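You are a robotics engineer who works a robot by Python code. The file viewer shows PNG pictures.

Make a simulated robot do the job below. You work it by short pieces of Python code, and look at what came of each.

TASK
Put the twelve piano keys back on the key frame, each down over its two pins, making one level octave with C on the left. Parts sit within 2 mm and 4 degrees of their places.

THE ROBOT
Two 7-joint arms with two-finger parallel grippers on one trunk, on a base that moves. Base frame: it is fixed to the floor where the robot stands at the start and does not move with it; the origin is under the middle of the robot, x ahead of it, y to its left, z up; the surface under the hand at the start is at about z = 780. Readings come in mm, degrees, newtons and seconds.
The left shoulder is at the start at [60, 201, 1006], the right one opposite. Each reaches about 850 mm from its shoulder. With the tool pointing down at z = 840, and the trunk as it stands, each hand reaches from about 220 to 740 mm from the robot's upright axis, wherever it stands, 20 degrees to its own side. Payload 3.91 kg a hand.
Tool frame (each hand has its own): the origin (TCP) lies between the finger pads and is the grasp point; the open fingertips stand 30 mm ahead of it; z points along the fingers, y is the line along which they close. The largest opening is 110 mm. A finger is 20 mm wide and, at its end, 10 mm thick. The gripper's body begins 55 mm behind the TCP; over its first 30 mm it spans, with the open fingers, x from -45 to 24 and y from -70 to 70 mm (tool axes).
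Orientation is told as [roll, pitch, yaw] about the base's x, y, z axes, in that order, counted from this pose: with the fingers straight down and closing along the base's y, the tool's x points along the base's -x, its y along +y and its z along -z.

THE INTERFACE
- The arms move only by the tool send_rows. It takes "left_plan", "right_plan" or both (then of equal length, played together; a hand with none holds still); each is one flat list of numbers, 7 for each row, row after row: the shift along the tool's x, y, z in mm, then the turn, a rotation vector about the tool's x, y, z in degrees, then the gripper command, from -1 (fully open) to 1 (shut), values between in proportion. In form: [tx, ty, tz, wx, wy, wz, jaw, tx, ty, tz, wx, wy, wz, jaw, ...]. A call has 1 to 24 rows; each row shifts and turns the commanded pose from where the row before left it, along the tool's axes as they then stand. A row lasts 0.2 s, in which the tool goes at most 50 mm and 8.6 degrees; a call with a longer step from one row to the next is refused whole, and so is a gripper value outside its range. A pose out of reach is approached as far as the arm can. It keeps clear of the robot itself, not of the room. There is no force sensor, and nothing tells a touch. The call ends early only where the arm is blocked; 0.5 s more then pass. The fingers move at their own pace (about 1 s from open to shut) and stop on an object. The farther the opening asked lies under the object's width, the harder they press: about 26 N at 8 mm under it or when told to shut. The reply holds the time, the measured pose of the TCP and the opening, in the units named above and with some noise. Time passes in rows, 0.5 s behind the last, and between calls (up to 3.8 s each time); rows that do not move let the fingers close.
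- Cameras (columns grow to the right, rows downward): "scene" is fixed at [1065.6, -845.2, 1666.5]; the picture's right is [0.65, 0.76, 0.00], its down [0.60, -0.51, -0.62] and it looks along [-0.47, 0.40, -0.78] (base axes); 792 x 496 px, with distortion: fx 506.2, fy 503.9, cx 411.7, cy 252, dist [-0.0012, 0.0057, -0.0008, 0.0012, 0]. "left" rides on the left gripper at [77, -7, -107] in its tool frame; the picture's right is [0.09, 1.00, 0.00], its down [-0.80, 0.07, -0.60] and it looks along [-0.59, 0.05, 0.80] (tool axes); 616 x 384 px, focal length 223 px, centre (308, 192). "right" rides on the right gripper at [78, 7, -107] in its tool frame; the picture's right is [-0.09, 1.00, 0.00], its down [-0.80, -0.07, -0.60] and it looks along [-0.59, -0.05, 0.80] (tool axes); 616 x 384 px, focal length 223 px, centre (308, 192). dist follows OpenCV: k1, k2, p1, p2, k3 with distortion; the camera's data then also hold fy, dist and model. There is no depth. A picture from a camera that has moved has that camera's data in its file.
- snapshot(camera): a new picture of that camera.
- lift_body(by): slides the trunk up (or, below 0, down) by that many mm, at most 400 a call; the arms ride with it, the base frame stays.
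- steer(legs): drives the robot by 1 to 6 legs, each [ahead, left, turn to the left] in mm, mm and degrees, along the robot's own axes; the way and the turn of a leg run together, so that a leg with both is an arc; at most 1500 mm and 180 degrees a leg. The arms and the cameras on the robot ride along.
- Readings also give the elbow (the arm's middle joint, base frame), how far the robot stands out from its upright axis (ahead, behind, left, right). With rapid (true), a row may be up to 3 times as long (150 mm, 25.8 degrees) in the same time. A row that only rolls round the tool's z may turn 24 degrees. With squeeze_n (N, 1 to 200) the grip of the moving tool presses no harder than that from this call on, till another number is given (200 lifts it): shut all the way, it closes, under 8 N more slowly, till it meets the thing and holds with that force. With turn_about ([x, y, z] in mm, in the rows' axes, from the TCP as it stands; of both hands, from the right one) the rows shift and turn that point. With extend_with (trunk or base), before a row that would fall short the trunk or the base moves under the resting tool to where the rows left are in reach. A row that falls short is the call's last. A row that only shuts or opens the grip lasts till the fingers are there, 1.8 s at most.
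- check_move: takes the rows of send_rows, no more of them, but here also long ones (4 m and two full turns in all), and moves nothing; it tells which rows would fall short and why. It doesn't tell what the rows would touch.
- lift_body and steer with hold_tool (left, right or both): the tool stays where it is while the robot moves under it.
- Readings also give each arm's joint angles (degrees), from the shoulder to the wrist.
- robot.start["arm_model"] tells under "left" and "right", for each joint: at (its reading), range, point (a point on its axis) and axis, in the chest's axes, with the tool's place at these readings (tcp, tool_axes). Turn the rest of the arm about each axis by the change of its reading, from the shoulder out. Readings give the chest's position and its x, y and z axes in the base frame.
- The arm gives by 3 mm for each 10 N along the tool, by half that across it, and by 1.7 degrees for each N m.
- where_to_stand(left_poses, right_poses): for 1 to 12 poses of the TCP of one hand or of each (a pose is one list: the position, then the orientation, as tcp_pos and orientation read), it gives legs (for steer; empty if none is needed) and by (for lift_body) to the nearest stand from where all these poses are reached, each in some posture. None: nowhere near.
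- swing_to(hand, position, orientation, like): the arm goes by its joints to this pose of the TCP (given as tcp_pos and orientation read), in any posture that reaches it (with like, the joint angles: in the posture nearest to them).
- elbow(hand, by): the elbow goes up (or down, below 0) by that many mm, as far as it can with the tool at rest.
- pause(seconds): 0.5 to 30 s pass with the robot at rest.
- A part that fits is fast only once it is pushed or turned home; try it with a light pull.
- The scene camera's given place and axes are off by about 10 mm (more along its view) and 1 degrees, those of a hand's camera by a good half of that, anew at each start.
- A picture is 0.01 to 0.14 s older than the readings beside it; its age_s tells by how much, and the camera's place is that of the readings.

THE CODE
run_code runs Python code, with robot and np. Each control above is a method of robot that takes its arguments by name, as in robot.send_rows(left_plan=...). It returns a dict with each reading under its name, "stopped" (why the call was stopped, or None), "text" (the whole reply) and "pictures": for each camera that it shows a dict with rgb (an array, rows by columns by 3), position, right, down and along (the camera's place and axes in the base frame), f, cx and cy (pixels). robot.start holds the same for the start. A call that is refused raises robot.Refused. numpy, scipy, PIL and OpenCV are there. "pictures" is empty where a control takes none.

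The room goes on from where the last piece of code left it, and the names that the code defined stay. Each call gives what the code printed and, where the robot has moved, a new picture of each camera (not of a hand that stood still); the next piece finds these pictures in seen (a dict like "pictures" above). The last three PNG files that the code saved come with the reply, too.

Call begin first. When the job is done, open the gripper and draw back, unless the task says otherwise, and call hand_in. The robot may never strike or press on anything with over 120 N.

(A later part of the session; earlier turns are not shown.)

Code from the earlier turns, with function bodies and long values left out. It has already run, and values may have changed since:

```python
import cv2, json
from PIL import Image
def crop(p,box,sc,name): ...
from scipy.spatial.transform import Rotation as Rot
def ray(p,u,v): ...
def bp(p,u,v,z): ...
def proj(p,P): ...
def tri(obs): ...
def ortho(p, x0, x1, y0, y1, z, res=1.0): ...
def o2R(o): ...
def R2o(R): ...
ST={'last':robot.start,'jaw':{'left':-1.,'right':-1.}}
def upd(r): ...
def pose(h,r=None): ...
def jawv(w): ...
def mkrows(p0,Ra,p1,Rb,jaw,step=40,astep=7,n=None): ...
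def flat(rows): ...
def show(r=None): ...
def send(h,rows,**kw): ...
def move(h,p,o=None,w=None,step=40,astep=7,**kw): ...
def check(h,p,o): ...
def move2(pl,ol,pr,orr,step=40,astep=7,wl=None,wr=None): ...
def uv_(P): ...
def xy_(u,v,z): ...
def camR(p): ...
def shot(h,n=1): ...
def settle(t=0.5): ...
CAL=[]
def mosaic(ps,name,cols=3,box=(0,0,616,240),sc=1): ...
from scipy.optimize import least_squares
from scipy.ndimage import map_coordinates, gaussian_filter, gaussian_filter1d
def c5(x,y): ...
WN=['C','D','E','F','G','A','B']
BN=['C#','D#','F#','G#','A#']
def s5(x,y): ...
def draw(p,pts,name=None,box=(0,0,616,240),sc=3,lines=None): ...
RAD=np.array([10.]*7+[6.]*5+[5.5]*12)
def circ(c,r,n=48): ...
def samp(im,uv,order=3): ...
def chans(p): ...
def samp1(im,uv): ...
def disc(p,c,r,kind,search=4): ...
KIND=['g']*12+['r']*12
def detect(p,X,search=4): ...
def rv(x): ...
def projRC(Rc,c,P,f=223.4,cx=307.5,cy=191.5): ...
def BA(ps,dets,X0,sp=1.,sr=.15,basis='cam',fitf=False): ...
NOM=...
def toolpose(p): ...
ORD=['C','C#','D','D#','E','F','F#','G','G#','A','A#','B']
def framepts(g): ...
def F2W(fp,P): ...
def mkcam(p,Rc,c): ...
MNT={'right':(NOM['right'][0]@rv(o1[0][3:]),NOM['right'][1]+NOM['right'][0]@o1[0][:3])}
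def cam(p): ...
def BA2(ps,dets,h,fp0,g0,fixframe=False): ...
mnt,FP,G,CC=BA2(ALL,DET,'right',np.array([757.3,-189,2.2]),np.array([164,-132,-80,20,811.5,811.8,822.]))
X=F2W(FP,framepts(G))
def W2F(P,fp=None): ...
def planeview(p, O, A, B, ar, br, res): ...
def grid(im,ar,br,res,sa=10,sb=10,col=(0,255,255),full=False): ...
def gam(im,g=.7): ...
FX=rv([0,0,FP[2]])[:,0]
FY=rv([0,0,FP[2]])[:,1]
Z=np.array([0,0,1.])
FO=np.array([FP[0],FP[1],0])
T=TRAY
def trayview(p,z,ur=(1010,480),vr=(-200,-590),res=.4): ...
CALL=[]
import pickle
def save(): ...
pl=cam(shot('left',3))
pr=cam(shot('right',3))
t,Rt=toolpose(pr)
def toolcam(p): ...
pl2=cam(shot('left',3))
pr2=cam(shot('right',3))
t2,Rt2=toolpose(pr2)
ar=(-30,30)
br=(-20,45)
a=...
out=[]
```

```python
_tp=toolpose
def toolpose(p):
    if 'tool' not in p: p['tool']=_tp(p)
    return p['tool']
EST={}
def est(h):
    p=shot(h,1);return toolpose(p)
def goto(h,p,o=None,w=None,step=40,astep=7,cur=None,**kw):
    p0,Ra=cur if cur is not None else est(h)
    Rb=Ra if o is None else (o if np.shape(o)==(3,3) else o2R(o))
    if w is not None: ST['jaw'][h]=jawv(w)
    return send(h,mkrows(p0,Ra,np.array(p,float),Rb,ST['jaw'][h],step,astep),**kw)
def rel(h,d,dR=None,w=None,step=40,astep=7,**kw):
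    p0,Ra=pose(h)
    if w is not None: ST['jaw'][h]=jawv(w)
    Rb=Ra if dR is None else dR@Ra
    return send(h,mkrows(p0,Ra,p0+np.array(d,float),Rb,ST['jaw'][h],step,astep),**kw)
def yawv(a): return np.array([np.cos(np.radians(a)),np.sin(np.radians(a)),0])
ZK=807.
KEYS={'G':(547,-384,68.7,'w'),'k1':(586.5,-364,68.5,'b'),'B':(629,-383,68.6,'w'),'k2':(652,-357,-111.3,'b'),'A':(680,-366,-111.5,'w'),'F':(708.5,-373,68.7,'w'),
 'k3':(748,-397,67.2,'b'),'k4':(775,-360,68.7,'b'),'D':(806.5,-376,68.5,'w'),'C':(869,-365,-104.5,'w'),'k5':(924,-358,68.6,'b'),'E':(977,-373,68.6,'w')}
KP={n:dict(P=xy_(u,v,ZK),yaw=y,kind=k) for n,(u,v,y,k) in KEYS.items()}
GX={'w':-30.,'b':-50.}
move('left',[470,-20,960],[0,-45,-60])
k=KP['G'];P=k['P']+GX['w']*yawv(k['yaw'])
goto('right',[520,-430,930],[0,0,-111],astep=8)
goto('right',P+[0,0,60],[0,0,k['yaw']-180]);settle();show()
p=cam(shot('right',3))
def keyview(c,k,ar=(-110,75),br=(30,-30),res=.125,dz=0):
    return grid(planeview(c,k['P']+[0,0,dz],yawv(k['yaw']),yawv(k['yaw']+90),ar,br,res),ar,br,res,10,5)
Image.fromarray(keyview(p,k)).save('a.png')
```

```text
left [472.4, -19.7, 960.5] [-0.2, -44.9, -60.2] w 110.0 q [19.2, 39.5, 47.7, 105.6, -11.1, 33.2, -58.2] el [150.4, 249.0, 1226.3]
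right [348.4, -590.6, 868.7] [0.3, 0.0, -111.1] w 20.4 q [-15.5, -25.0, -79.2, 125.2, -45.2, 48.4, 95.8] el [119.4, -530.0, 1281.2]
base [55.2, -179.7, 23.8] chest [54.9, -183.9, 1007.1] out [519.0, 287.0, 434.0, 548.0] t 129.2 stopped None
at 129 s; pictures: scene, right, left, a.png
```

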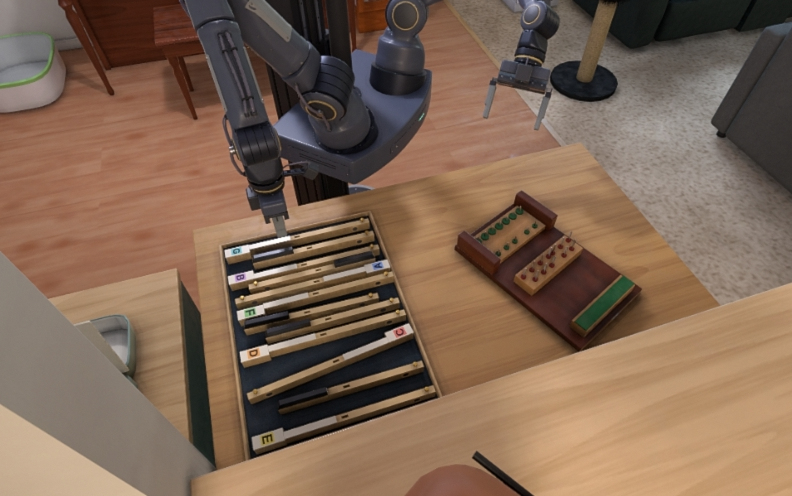

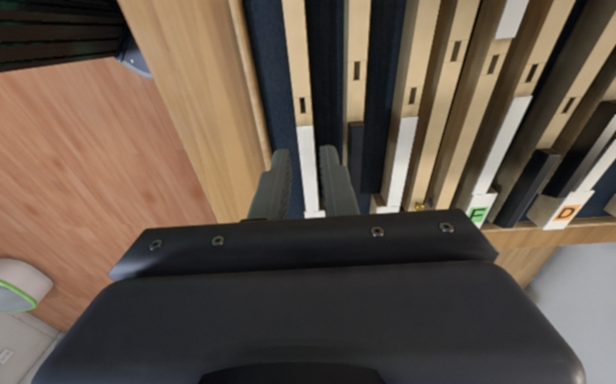

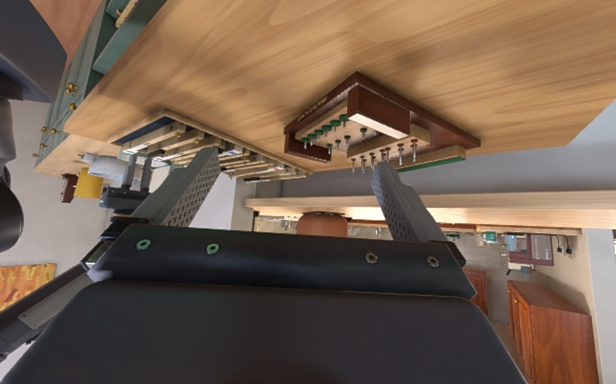

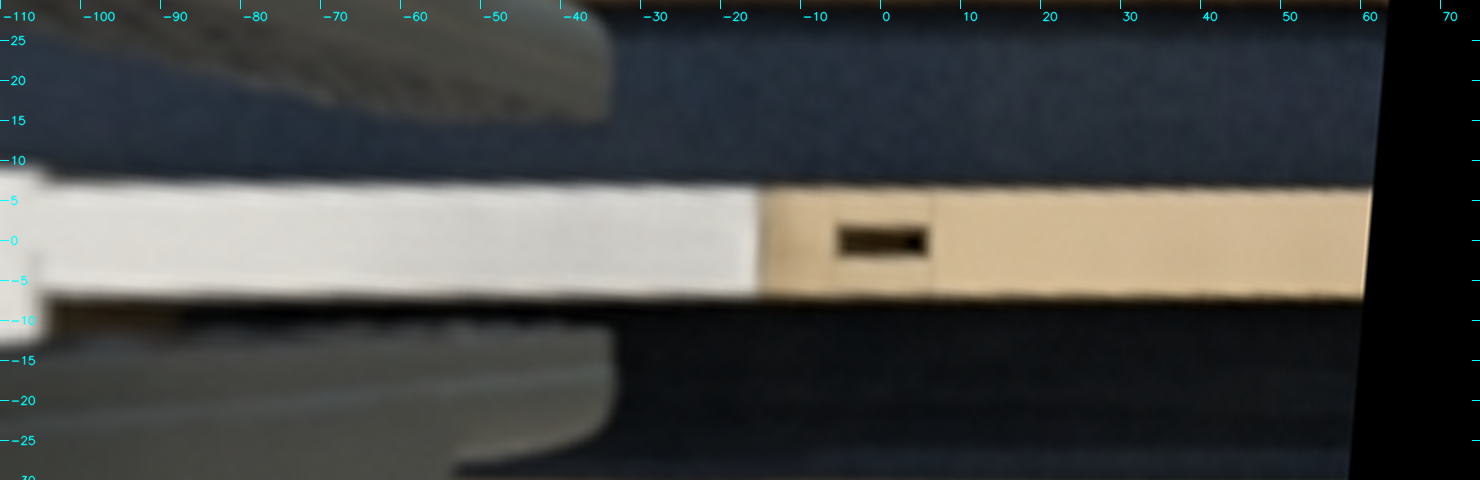

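```python
def lin(c):
    if 'lin' not in c: c['lin']=((c['rgb']/255.)**2.2).astype(np.float32)
    return c['lin']
def rect(c,O,A,B,a,b,ch=None):
    AA,BB=np.meshgrid(a,b)
    P=np.array(O)+AA.reshape(-1,1)*np.array(A)+BB.reshape(-1,1)*np.array(B)
    uv=proj(c,P).reshape(AA.shape+(2,)).astype(np.float32)
    im=lin(c);im=im.mean(2) if ch is None else (im if ch=='rgb' else im[...,ch])
    ok=(uv[...,0]>1)&(uv[...,0]<614)&(uv[...,1]>1)&(uv[...,1]<382)
    return cv2.remap(im,uv[...,0],uv[...,1],cv2.INTER_CUBIC),ok
def cross(t,prof,i0,step,lev):
    i=i0
    s0=prof[i]>lev
    while 0<i<len(prof)-1 and (prof[i]>lev)==s0: i+=step
    if (prof[i]>lev)==s0: return np.nan
    j=i-step
    return t[j]+(t[i]-t[j])*(lev-prof[j])/(prof[i]-prof[j])
def slot(c,O,A,B,search=5):
    # returns slot centre (a,b), length, width in plane O,A,B
    O=np.array(O,float);a0=b0=0.
    if search:
        a=np.arange(-12-search,12+search,.25);b=np.arange(-5.5-search,5.5+search,.25)
        im,ok=rect(c,O,A,B,a,b)
        ta=np.arange(-11,11.01,.25);tb=np.arange(-5.5,5.51,.25)
        tm=1-((np.abs(ta)[None]<6)&(np.abs(tb)[:,None]<2.2)).astype(np.float32)
        tm=gaussian_filter(tm,2)
        m=cv2.matchTemplate(im,tm,cv2.TM_CCOEFF_NORMED);j,i=np.unravel_index(m.argmax(),m.shape)
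        a0=a[i]+11;b0=b[j]+5.5
    for it in range(2):
        t=np.arange(-5.5,5.51,.05);im,_=rect(c,O,A,B,a0+np.arange(-4,4.01,.25),b0+t);pr=im.mean(1);m=len(t)//2
        lo=pr[m-15:m+15].min()
        e1=cross(t,pr,m,-1,(lo+pr[np.abs(t+4.1)<.5].mean())/2);e2=cross(t,pr,m,1,(lo+pr[np.abs(t-4.1)<.5].mean())/2)
        b0+=(e1+e2)/2;wd=e2-e1
        t=np.arange(-10,10.01,.05);im,_=rect(c,O,A,B,a0+t,b0+np.arange(-.8,.81,.2));pr=im.mean(0);m=len(t)//2
        e1=cross(t,pr,m-60,-1,(pr[np.abs(t+3.5)<.7].mean()+pr[np.abs(t+8.5)<.7].mean())/2);e2=cross(t,pr,m+60,1,(pr[np.abs(t-3.5)<.7].mean()+pr[np.abs(t-8.5)<.7].mean())/2)
        a0+=(e1+e2)/2;ln=e2-e1
    return a0,b0,ln,wd
def edges(c,O,A,B,xs,b0=0,half=6.4,win=2.2,bin=3):
    out=[]
    t=np.arange(-12,12.01,.05)
    for x in xs:
        im,ok=rect(c,O,A,B,x+np.arange(-bin,bin+.01,.25),b0+t)
        if not ok.all(): continue
        g=gaussian_filter1d(im.mean(1),6,order=1)
        m1=np.abs(t+half)<win;m2=np.abs(t-half)<win
        out.append((x,b0+t[m1][g[m1].argmax()],b0+t[m2][g[m2].argmin()]))
    return np.array(out)
A_=yawv(k['yaw']);B_=yawv(k['yaw']+90)
print(slot(p,k['P'],A_,B_));print(edges(p,k['P'],A_,B_,np.arange(-90,60,10)).T)
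ZZ=[]
for n,kk in KP.items():
    ob=[]
    for c in T+[p]:
        q=proj(c,kk['P'])[0]
        if not(20<q[0]<596 and 12<q[1]<140): continue
        d=kk['P']-c['position']
        if np.hypot(d[0],d[1])>0.7*abs(d[2]): continue
        s_=slot(c,kk['P'],yawv(kk['yaw']),yawv(kk['yaw']+90),3)
        if np.isnan(s_).any(): continue
        ob.append((c,*proj(c,kk['P']+s_[0]*yawv(kk['yaw'])+s_[1]*yawv(kk['yaw']+90))[0]))
    if len(ob)>1:
        Q=tri(ob);print(n,len(ob),uv_(Q),np.array([np.linalg.norm(proj(c,Q)[0]-[u,v]) for c,u,v in ob]))
```

```text
(np.float64(0.30982975299680415), np.float64(-0.16851402250544845), np.float64(11.803117477405653), np.float64(4.227941957509298))
[[-90.   -80.   -70.   -60.   -50.   -40.   -30.   -20.   -10.     0.    10.    20.    30.    40.    50.  ]
 [ -6.45  -6.35  -6.3   -6.5   -6.4   -6.4   -6.55  -6.55  -6.6   -6.55  -6.6   -6.6   -6.65  -6.65  -6.7 ]
 [  6.6    6.55   6.5    6.5    6.4    6.4    6.35   6.3    6.2    6.1    6.1    6.1    6.05   6.05   6.  ]]
G 4 [ 547.35 -383.71  807.07] [0.19 0.16 0.12 0.25]
k1 4 [ 586.74 -363.17  807.11] [0.29 0.12 0.21 0.42]
B 4 [ 628.87 -382.36  806.94] [0.26 0.07 0.2  0.57]
k2 4 [ 651.62 -355.96  806.83] [0.34 0.17 0.43 0.57]
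A 4 [ 679.87 -365.34  806.97] [0.63 0.14 0.19 0.6 ]
F 4 [ 709.16 -372.6   806.88] [0.56 0.18 0.17 0.6 ]
k3 4 [ 748.27 -397.25  807.57] [0.68 0.54 0.32 0.9 ]
k4 3 [ 775.86 -360.13  808.37] [0.59 0.28 0.59]
D 3 [ 807.   -376.3   808.49] [0.51 0.25 0.58]
at 129 s; pictures: none, as the robot has not moved
```

```python
def meas_key(c,k,verbose=True):
    A=yawv(k['yaw']);B=yawv(k['yaw']+90)
    s_=slot(c,k['P'],A,B,4)
    xs=np.arange(-10,56,5) if k['kind']=='w' else np.arange(-30,36,5)
    e=edges(c,k['P'],A,B,xs,s_[1])
    mid=(e[:,1]+e[:,2])/2;co=np.polyfit(e[:,0],mid,1)
    k2=dict(k,P=k['P']+s_[0]*A+s_[1]*B,yaw=k['yaw']+np.degrees(np.arctan(co[0])))
    if verbose: print('slot',np.array(s_),'dyaw %.2f'%np.degrees(np.arctan(co[0])),'mid0 %.2f'%co[1],'w %.2f'%np.mean(e[:,2]-e[:,1]),'n',len(e),'res %.2f'%np.std(mid-np.polyval(co,e[:,0])))
    return k2
k=meas_key(p,KP['G']);KP['G']=k
P=k['P']+GX['w']*yawv(k['yaw'])
goto('right',P+[0,0,36],[0,0,k['yaw']-180],cur=toolpose(p),step=20);settle()
p=cam(shot('right',2));k=meas_key(p,k);P=k['P']+GX['w']*yawv(k['yaw']);print(toolpose(p)[0]-P,R2o(toolpose(p)[1]),k['yaw']-180)
goto('right',P+[0,0,18],[0,0,k['yaw']-180],cur=toolpose(p),step=10);settle()
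pa=cam(shot('right',3));k=meas_key(pa,k);print(toolpose(pa)[0]-P,R2o(toolpose(pa)[1]))
ST['jaw']['right']=1.
send('right',[[0,0,0,0,0,0,1.]]);settle();show()
pb=cam(shot('right',3));print(toolpose(pb)[0]-P);meas_key(pb,k)
Image.fromarray(np.vstack([keyview(pa,k),keyview(pb,k)])).save('a.png')
```

```text
slot [ 0.31 -0.17 11.8   4.23] dyaw -0.14 mid0 -0.22 w 12.69 n 14 res 0.02
slot [ 0.1   0.43 11.78  4.26] dyaw -0.07 mid0 0.36 w 12.72 n 13 res 0.02
[ 0.23 -0.18 35.59] [   0.16   -0.06 -111.84] -111.51281256121501
slot [ 0.03 -0.06 11.87  4.3 ] dyaw 0.03 mid0 -0.13 w 12.70 n 13 res 0.02
[ 0.39 -1.11 17.8 ] [   0.07   -0.   -111.31]
left [472.5, -19.7, 960.5] [-0.2, -44.9, -60.2] w 110.0 q [19.2, 39.5, 47.7, 105.6, -11.1, 33.2, -58.2] el [150.4, 249.0, 1226.3]
right [347.8, -593.5, 825.2] [0.0, 0.0, -111.3] w 12.0 q [-31.4, -25.3, -98.8, 126.1, -51.8, 40.6, 100.3] el [146.5, -557.0, 1266.3]
base [55.2, -179.7, 23.8] chest [55.0, -184.0, 1007.1] out [520.0, 287.0, 434.0, 550.0] t 133.9 stopped None
[ 0.21 -1.67 18.15]
slot [-0.12 -0.62 11.77  4.26] dyaw 0.09 mid0 -0.69 w 12.70 n 13 res 0.01
at 134 s; pictures: scene, right, a.png
```

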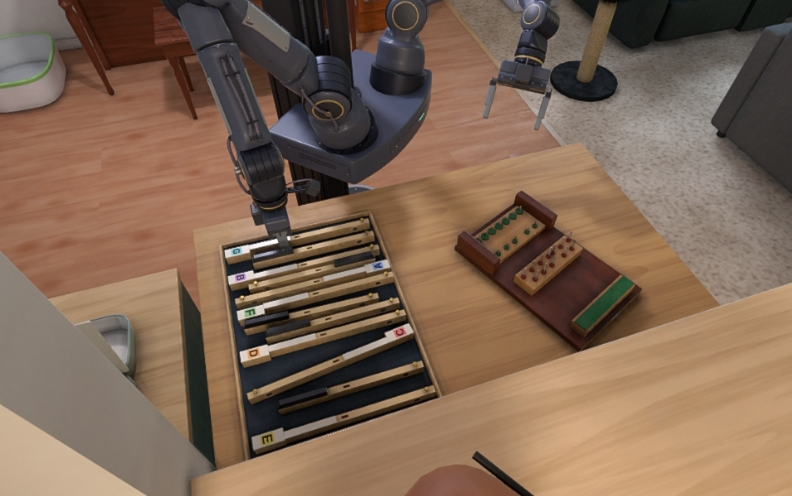

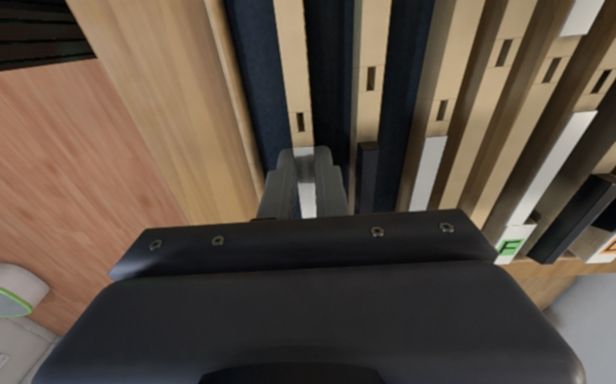

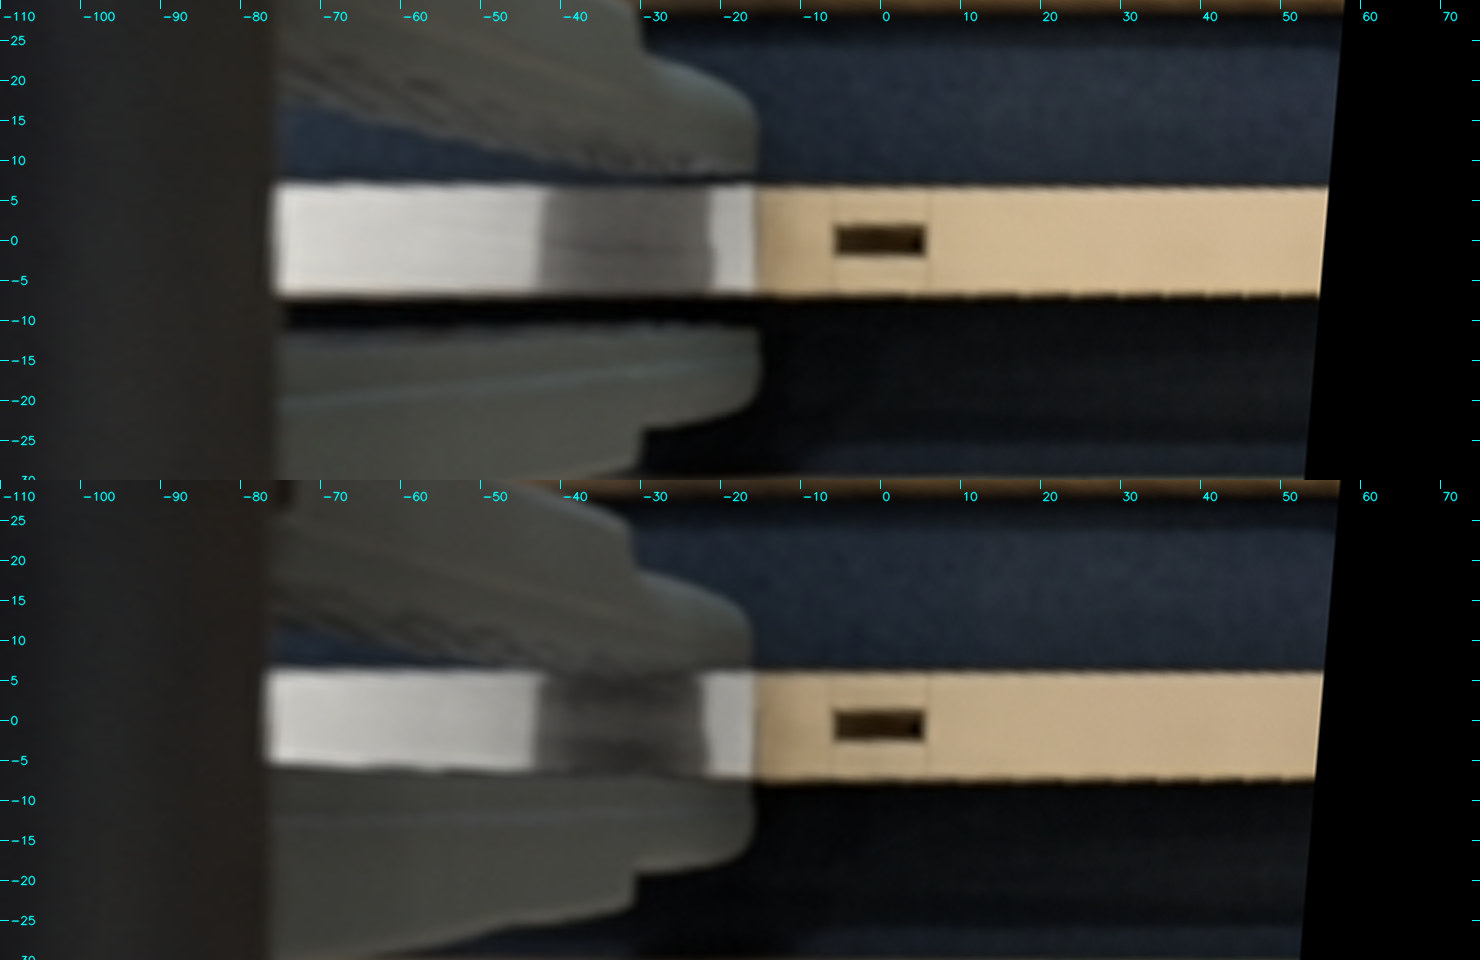

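```python
def inhand(p,zt,kind,verbose=True,x0=None):
    # key axes in tool frame: key rear = +tool x ; key left = -tool y ; up = -tool z
    c=toolcam(p);A=np.array([1.,0,0]);B=np.array([0,-1.,0]);O=np.array([-GX[kind] if x0 is None else x0,0,zt])
    s_=slot(c,O,A,B,3)
    xs=np.arange(-10,52,4) if kind=='w' else np.arange(-30,32,4)
    e=edges(c,O,A,B,xs,s_[1]);mid=(e[:,1]+e[:,2])/2;co=np.polyfit(e[:,0],mid,1);wd=np.polyfit(e[:,0],e[:,2]-e[:,1],1)
    S=O+s_[0]*A+s_[1]*B
    if verbose: print('in hand: slot',S,'size',np.array(s_[2:]),'yaw %.2f mid0 %.2f'%(np.degrees(np.arctan(co[0])),co[1]),'width %.2f slope %.4f'%(wd[1],wd[0]),'res %.2f'%np.std(mid-np.polyval(co,e[:,0])))
    return dict(S=S,yaw=np.degrees(np.arctan(co[0])),kind=kind,width=wd[1],wslope=wd[0])
zt=(toolpose(pa)[0][2]+toolpose(pb)[0][2])/2-ZK
H=inhand(pb,zt,'w')
rel('right',[0,0,40],step=10);settle();pc=shot('right',3);inhand(pc,zt,'w')
rel('right',[0,0,50],step=20);settle(2);pc=shot('right',3);inhand(pc,zt,'w');show()
```

```text
in hand: slot [31.45 -0.   17.98] size [11.76  4.25] yaw -0.09 mid0 -0.07 width 12.69 slope 0.0002 res 0.01
in hand: slot [31.45 -0.01 17.98] size [11.76  4.26] yaw -0.11 mid0 -0.10 width 12.77 slope 0.0008 res 0.02
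in hand: slot [31.43 -0.03 17.98] size [11.72  4.27] yaw -0.17 mid0 -0.12 width 12.85 slope 0.0026 res 0.02
left [472.4, -19.6, 960.5] [-0.2, -44.9, -60.2] w 110.0 q [19.2, 39.5, 47.7, 105.6, -11.1, 33.2, -58.2] el [150.4, 249.0, 1226.3]
right [348.4, -592.1, 914.9] [0.0, -0.1, -111.3] w 12.0 q [-4.4, -27.0, -63.6, 122.0, -40.8, 58.1, 93.1] el [94.4, -512.1, 1284.8]
base [55.2, -179.7, 23.8] chest [55.1, -183.4, 1006.1] out [519.0, 287.0, 434.0, 550.0] t 138.9 stopped None
at 139 s; pictures: scene, right
```

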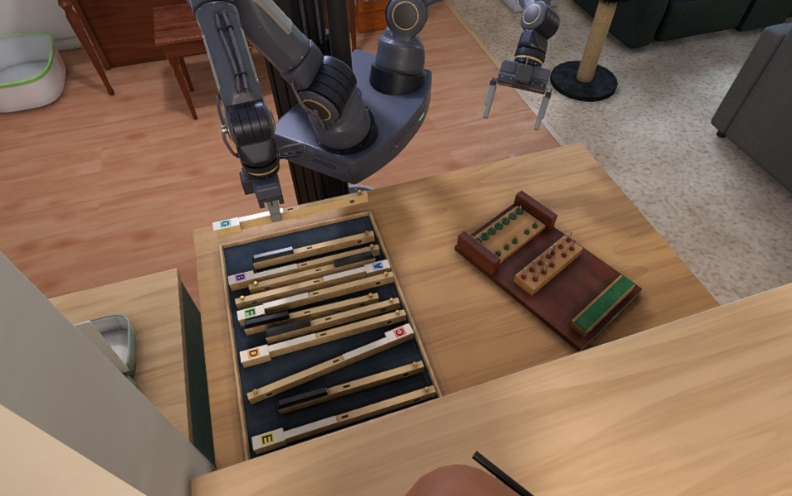

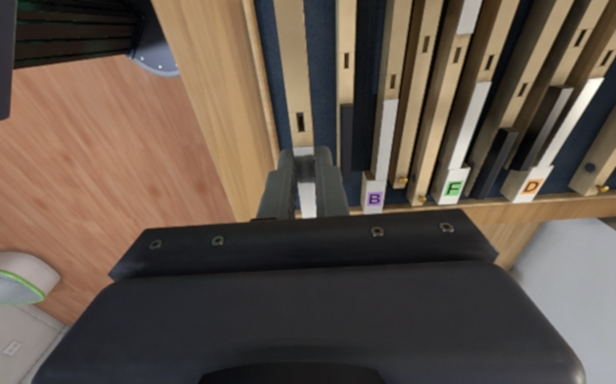

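```python
goto('right',[540,-420,950],[0,0,-80],astep=7)
print(check('right',[560,-300,945],[0,0,0]))
goto('right',[560,-330,945],[0,0,0],astep=8)
print(check('right',[560,-275,940],[50,0,0]))
goto('right',[560,-275,940],[50,0,0])
print(check('left',[580,-165,915],[0,-70,-90]))
goto('left',[560,-100,940],[0,-60,-80])
goto('left',[580,-165,915],[0,-70,-90]);settle();show()
pl=cam(shot('left',4));pr=shot('right',2);inhand(pr,zt,'w')
t,Rt=toolpose(pr)
ar=(-170,175);br=(-35,25)
Image.fromarray(grid(gam(planeview(pl,t+Rt@[31.45,0,zt+23],Rt[:,0],Rt[:,1],ar,br,.2),.6),ar,br,.2,10,5)).save('a.png')
```

```text
every row is in reach
every row is in reach
every row is in reach
left [578.5, -166.0, 917.0] [0.5, -70.0, -90.6] w 110.0 q [4.7, 83.5, 58.7, 64.9, -9.8, 55.8, -86.6] el [317.3, 196.5, 1034.4]
right [561.0, -273.5, 940.6] [49.7, -0.1, 0.0] w 12.0 q [10.5, 19.3, -26.5, 107.6, 46.3, 64.2, -40.1] el [343.8, -417.5, 1297.2]
base [55.2, -179.7, 23.8] chest [56.8, -182.4, 1006.3] out [619.0, 287.0, 314.0, 489.0] t 148.6 stopped None
in hand: slot [31.47  0.09 17.98] size [11.63  4.29] yaw -0.46 mid0 -0.38 width 12.54 slope -0.0069 res 0.11
at 149 s; pictures: scene, right, left, a.png
```

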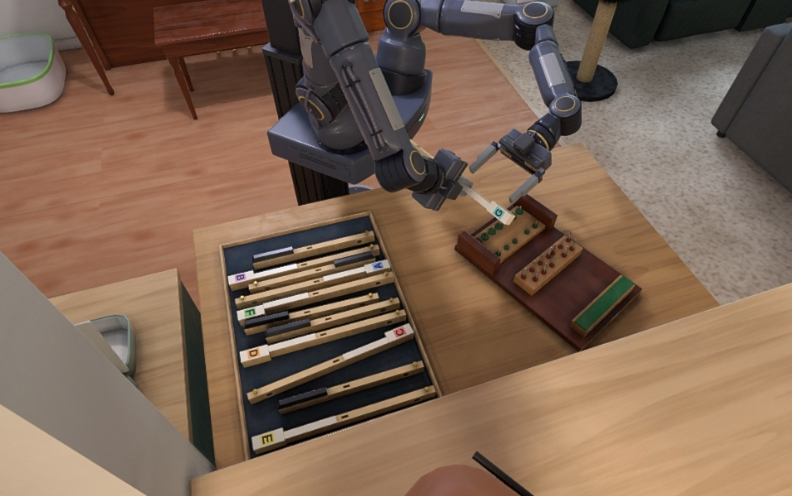

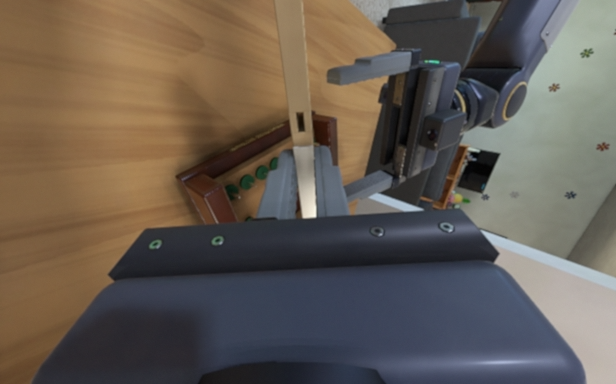

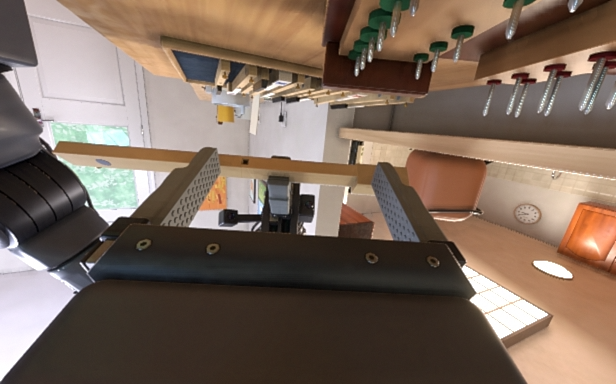

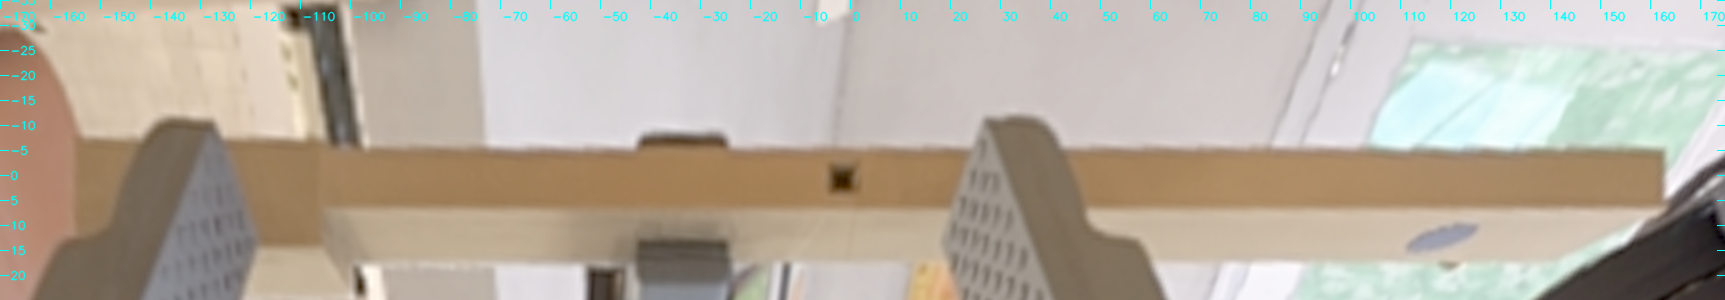

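```python
print(check('right',[560,-275,935],[80,0,0]))
goto('right',[560,-275,935],[80,0,0])
goto('left',[610,-170,985],[0,-72,-90]);settle();show()
pl=cam(shot('left',4));pr=shot('right',2);inhand(pr,zt,'w')
t,Rt=toolpose(pr)
ar=(-165,20);br=(-20,20)
a=grid(gam(planeview(pl,t+Rt@[31.45,0,zt+23],Rt[:,0],Rt[:,1],ar,br,.1),.6),ar,br,.1,5,5)
Image.fromarray(a).save('a.png')
```

```text
every row is in reach
left [608.6, -168.5, 983.7] [-1.2, -71.9, -89.2] w 110.0 q [-1.5, 81.1, 60.9, 53.3, -7.0, 64.0, -82.6] el [329.6, 167.5, 1058.5]
right [557.5, -273.9, 935.6] [80.3, 0.2, -0.1] w 12.0 q [27.0, 32.8, -21.0, 105.9, 66.1, 88.4, -61.7] el [408.9, -437.9, 1241.4]
base [55.2, -179.7, 23.8] chest [55.7, -182.9, 1005.9] out [650.0, 287.0, 287.0, 528.0] t 152.5 stopped None
in hand: slot [31.51  0.13 17.98] size [11.57  4.25] yaw -0.06 mid0 -0.33 width 12.77 slope -0.0042 res 0.05
at 153 s; pictures: scene, right, left, a.png
```

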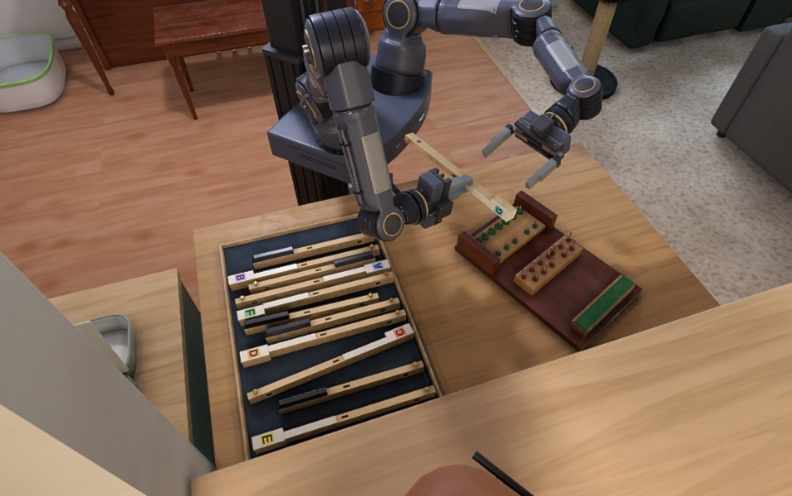

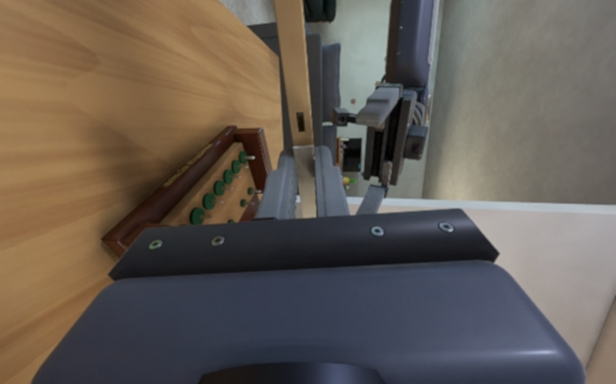

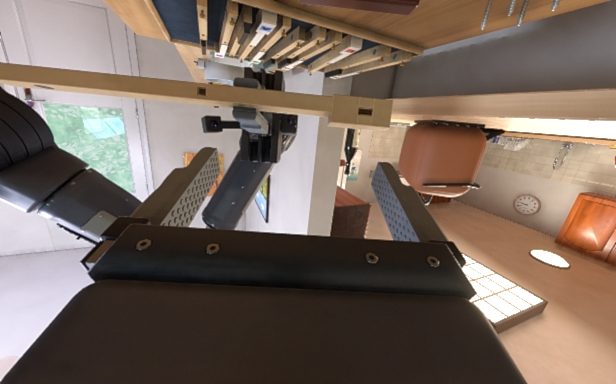

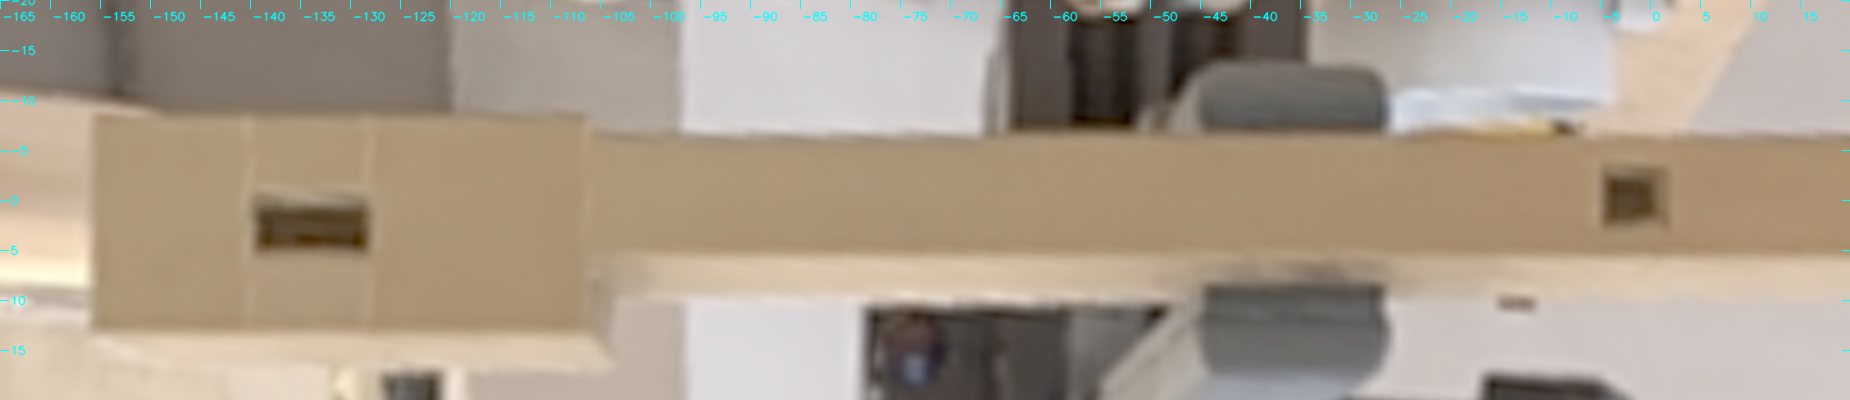

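```python
goto('left',[580,-60,980],[0,-60,-75])
goto('right',[570,-330,955],[0,0,0])
print(check('left',[640,-10,915],[0,-55,-60]))
goto('left',[640,-10,915],[0,-55,-60])
def spin(h,deg,per=12):
    n=int(np.ceil(abs(deg)/per));return send(h,[[0,0,0,0,0,-deg/n,ST['jaw'][h]]]*n)
def seatF(n): return np.array([0. if n in WN else 20.,(5.5-ORD.index(n))*164/12,0])
HK=23.;ZB=823.3
def target(n,H,h,pitch=0,dx=0,dy=0):
    # tool pose with the key's underside h above its seat
    Rt=o2R([0,0,FP[2]+180-H['yaw']])
    if pitch: Rt=Rot.from_rotvec(-np.radians(pitch)*FY).as_matrix()@Rt   # + = front down
    hole=H['S']+[0,0,HK]
    W=F2W(FP,seatF(n)+[dx,dy,ZB+h])[0]
    return W-Rt@hole,Rt
H=inhand(pb,zt,'w')
goto('right',[610,-350,955],[0,0,0])
spin('right',150);show()
t,Rt=target('G',H,70);print(t,check('right',t,Rt))
goto('right',t+[0,0,20],Rt);goto('right',t,Rt);settle();show()
```

```text
every row is in reach
in hand: slot [31.45 -0.   17.98] size [11.76  4.25] yaw -0.09 mid0 -0.07 width 12.69 slope 0.0002 res 0.01
left [642.8, -9.8, 914.0] [-0.3, -55.1, -59.8] w 110.0 q [11.3, 68.7, 48.3, 67.7, -15.3, 42.5, -67.9] el [269.1, 243.4, 1100.7]
right [609.8, -349.5, 954.7] [0.0, -0.1, 150.3] w 12.0 q [8.0, 18.4, -10.5, 93.4, -17.5, 63.2, -137.2] el [335.5, -413.1, 1301.3]
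base [55.2, -179.7, 23.8] chest [55.7, -181.3, 1006.0] out [678.0, 287.0, 382.0, 469.0] t 162.0 stopped None
[ 726.14 -210.88  934.28] every row is in reach
left [642.8, -9.6, 914.0] [-0.3, -55.1, -59.8] w 110.0 q [11.4, 68.6, 48.3, 67.8, -15.4, 42.4, -67.9] el [270.3, 241.4, 1098.5]
right [725.1, -212.8, 935.6] [-0.4, 0.0, -177.8] w 12.0 q [3.5, 45.0, -2.2, 59.6, -18.8, 74.2, -158.5] el [447.0, -337.2, 1224.3]
base [55.2, -179.7, 23.8] chest [56.3, -182.5, 1005.6] out [699.0, 287.0, 383.0, 361.0] t 165.3 stopped None
at 165 s; pictures: scene, right, left
```

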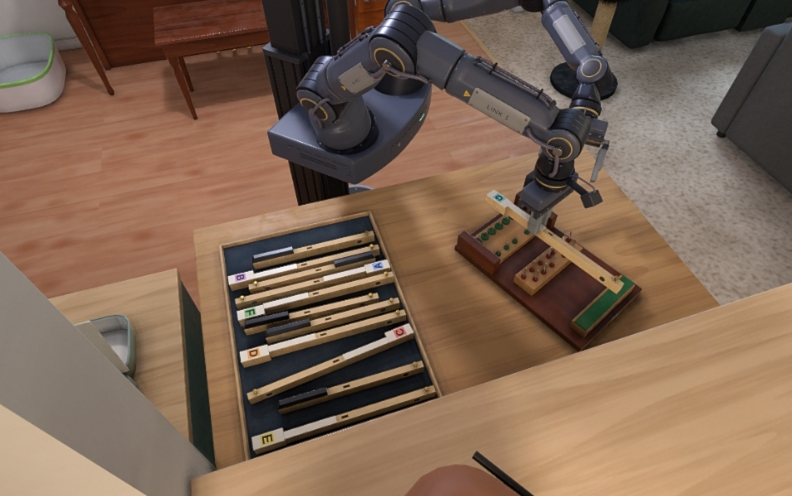

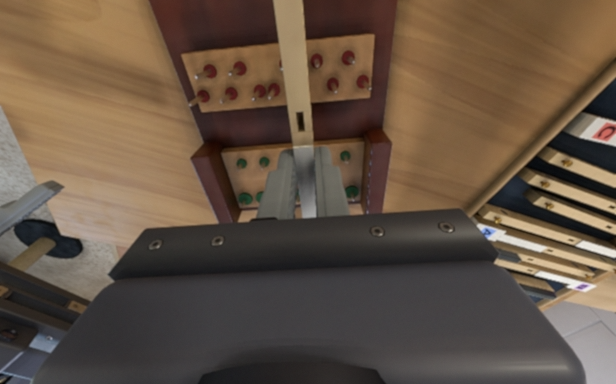

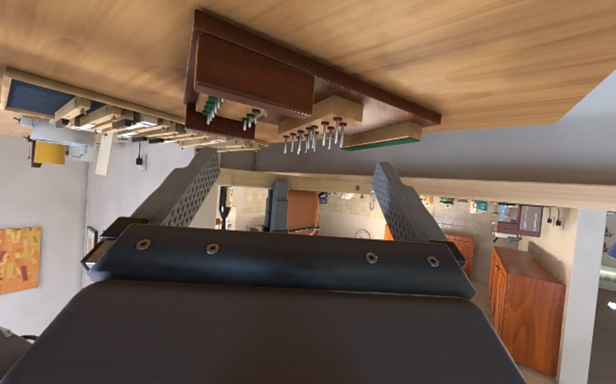

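```python
PLACED=[]
def occl_mask():
    m=np.zeros((384,616),np.uint8)
    cv2.fillPoly(m,[np.array([(270,0),(306,0),(316,143),(332,143),(345,165),(352,207),(616,195),(616,384),(0,384),(0,228),(253,215),(262,168),(278,146),(289,144)])],1)
    return m
OM=occl_mask()
def blocked(c,P):
    # is P hidden by a seated key?
    o=W2F(c['position'])[0];q=W2F(P)
    S=q[:,None]+(o-q)[:,None]*np.linspace(0,.3,40)[None,:,None]
    bad=np.zeros(len(q),bool)
    for n in PLACED:
        y=seatF(n)[1]
        bad|=((np.abs(S[...,1]-y)<7.2)&(S[...,2]>ZB-.5)&(S[...,2]<ZB+24)&(S[...,0]>-156)&(S[...,0]<163)).any(1)
        if n in BN: bad|=((np.abs(S[...,1]-y)<7)&(S[...,2]>ZB)&(S[...,2]<ZB+37)&(S[...,0]>-106)&(S[...,0]<-17)).any(1)
        else: bad|=((np.abs(S[...,1]-(3-WN.index(n))*164/7)<12)&(S[...,2]>ZB)&(S[...,2]<ZB+25)&(S[...,0]>-156)&(S[...,0]<-105)).any(1)
    return bad
def pnp(p,verbose=True,mask=True):
    c=cam(p);X=F2W(FP,framepts(G));t,Rt=toolpose(p);Rm,Pm=MNT[p['hand']]
    det={}
    for j in range(24):
        Cc=circ(X[j],RAD[j],16);E=proj(c,Cc)
        if E.min()<0 or E[:,0].max()>615 or E[:,1].max()>383: continue
        if mask and OM[E[:,1].astype(int),E[:,0].astype(int)].any(): continue
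        if blocked(c,Cc).any(): continue
        d=disc(c,X[j],RAD[j],KIND[j],2)
        if d is not None: det[j]=d[0]
    js=list(det)
    if not js: print('no discs');return t,Rt
    def res(x):
        R_=rv(x[3:])@Rt
        return np.r_[((projRC(R_@Rm,t+x[:3]+R_@Pm,X[js])-np.array([det[j] for j in js]))/.15).ravel(),x[:3]/.6,x[3:]/.05]
    sol=least_squares(res,np.zeros(6),loss='soft_l1')
    if verbose: print('pnp n',len(js),'corr',sol.x,'rms %.2f'%(np.sqrt(np.mean(sol.fun[:-6]**2))*.15))
    return t+sol.x[:3],rv(sol.x[3:])@Rt
def keystate(n,H,t,Rt):
    hole=W2F(t+Rt@(H['S']+[0,0,HK]))[0]-seatF(n)-[0,0,ZB]
    ax=rv([0,0,-FP[2]])@Rt@np.array([np.cos(np.radians(H['yaw'])),-np.sin(np.radians(H['yaw'])),0]);up=rv([0,0,-FP[2]])@Rt@[0,0,-1]
    print('   %s hole dx %.2f dy %.2f h %.2f | yaw %.2f pitch(front down) %.2f roll %.2f'%(n,*hole,np.degrees(np.arctan2(ax[1],ax[0])),np.degrees(np.arcsin(ax[2])),np.degrees(np.arcsin(up[1]))))
    return hole
p=shot('right',3);cur=pnp(p);keystate('G',H,*cur)
for it in range(3):
    goto('right',*target('G',H,36),cur=cur,step=15);settle()
    p=shot('right',3);cur=pnp(p);keystate('G',H,*cur);inhand(p,zt,'w')
pl=cam(shot('left',3))
def sideview(pl,n,ar=(-170,180),br=(900,800),res=.2):
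    return grid(gam(planeview(pl,FO+(seatF(n)[1]+6.35)*FY,FX,Z,ar,br,res),.8),ar,br,res,10,5)
Image.fromarray(sideview(pl,'G')).save('a.png')
```

```text
pnp n 11 corr [ 0.04  0.32 -0.02 -0.   -0.01  0.  ] rms 0.06
   G hole dx -0.69 dy -0.60 h 70.94 | yaw 0.05 pitch(front down) -0.02 roll -0.41
pnp n 10 corr [-0.68  0.18 -0.49 -0.    0.01 -0.04] rms 0.08
   G hole dx -0.38 dy -0.43 h 34.71 | yaw 0.07 pitch(front down) 0.19 roll -0.04
in hand: slot [31.64  0.02 17.98] size [11.63  4.25] yaw -0.01 mid0 -0.16 width 12.79 slope 0.0002 res 0.02
pnp n 10 corr [-0.21  0.49  0.04  0.01  0.01  0.04] rms 0.07
   G hole dx 0.12 dy -0.18 h 35.85 | yaw -0.44 pitch(front down) 0.12 roll -0.02
in hand: slot [31.69  0.01 17.98] size [11.59  4.26] yaw -0.01 mid0 -0.17 width 12.79 slope 0.0004 res 0.01
pnp n 10 corr [ 0.34 -0.11  0.41  0.    0.    0.  ] rms 0.05
   G hole dx 0.06 dy -0.24 h 36.30 | yaw 0.04 pitch(front down) -0.05 roll -0.06
in hand: slot [31.68  0.02 17.98] size [11.59  4.25] yaw 0.00 mid0 -0.17 width 12.79 slope 0.0006 res 0.01
at 169 s; pictures: scene, right, a.png
```

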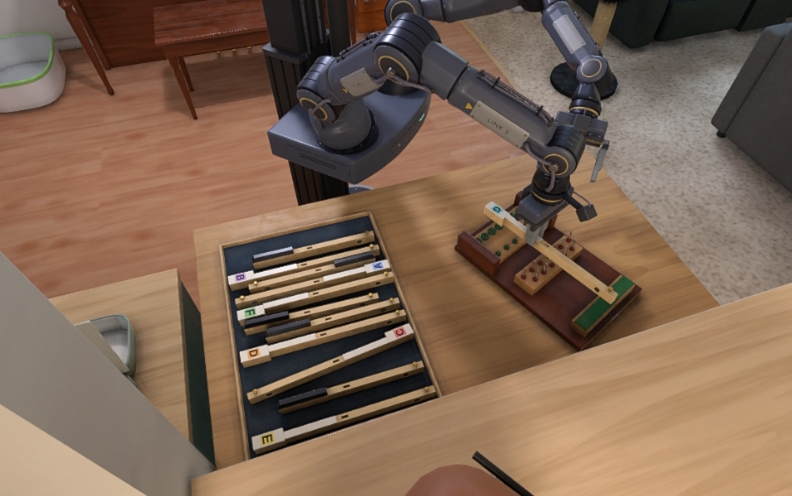

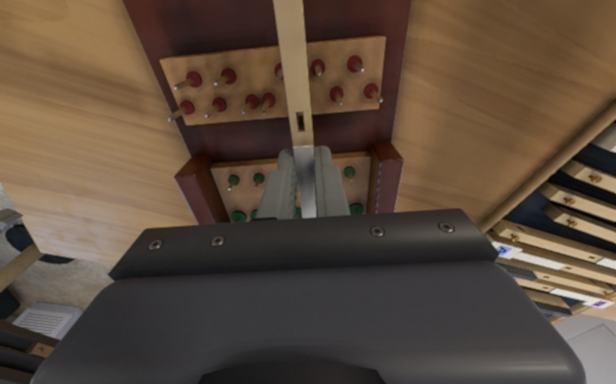

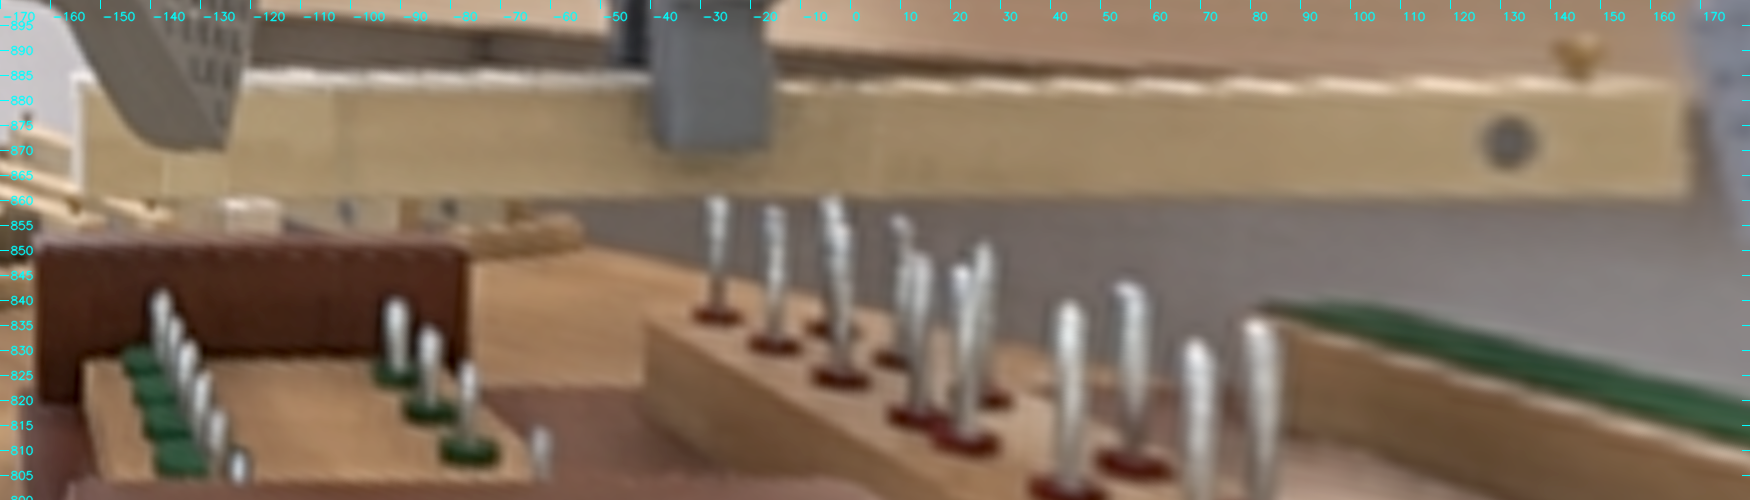

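```python
H=inhand(p,zt,'w');H['yaw']=-0.08
S0=H['S'].copy();SV=[]
for h in (26,18,10,4):
    goto('right',*target('G',H,h),cur=cur,step=3);settle()
    p=shot('right',2);cur=pnp(p);st=keystate('G',H,*cur);Hn=inhand(p,zt,'w')
    SV.append(sideview(cam(shot('left',2)),'G',br=(885,800)))
    if np.linalg.norm(Hn['S']-S0)>.5 or st[2]-h>1.5: print('resistance');break
Image.fromarray(np.vstack(SV)).save('a.png')
```

```text
in hand: slot [31.68  0.02 17.98] size [11.59  4.25] yaw 0.00 mid0 -0.17 width 12.79 slope 0.0006 res 0.01
pnp n 10 corr [-0.22  0.55  0.26  0.01 -0.01  0.02] rms 0.06
   G hole dx 0.05 dy -0.30 h 24.85 | yaw 0.07 pitch(front down) -0.06 roll -0.06
in hand: slot [31.71  0.02 17.98] size [11.7   4.27] yaw -0.01 mid0 -0.15 width 12.77 slope 0.0006 res 0.02
pnp n 10 corr [ 0.05 -0.18 -0.22 -0.    0.    0.02] rms 0.07
   G hole dx -0.24 dy 0.22 h 18.88 | yaw 0.04 pitch(front down) -0.08 roll -0.07
in hand: slot [31.73  0.01 17.98] size [11.71  4.26] yaw -0.02 mid0 -0.13 width 12.74 slope 0.0008 res 0.03
pnp n 10 corr [-0.35  0.41  0.91 -0.    0.01  0.01] rms 0.07
   G hole dx 0.27 dy 0.18 h 10.49 | yaw 0.04 pitch(front down) 0.25 roll 0.27
in hand: slot [31.69 -0.01 17.98] size [11.66  4.27] yaw -0.03 mid0 -0.11 width 12.72 slope 0.0014 res 0.03
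pnp n 11 corr [-0.2  -0.77 -0.57  0.    0.01  0.03] rms 0.17
   G hole dx 0.59 dy 0.13 h 3.64 | yaw 0.02 pitch(front down) -0.31 roll -0.04
in hand: slot [31.64 -0.07 17.98] size [11.79  4.6 ] yaw -0.04 mid0 -0.08 width 12.70 slope 0.0013 res 0.03
at 175 s; pictures: scene, right, a.png
```

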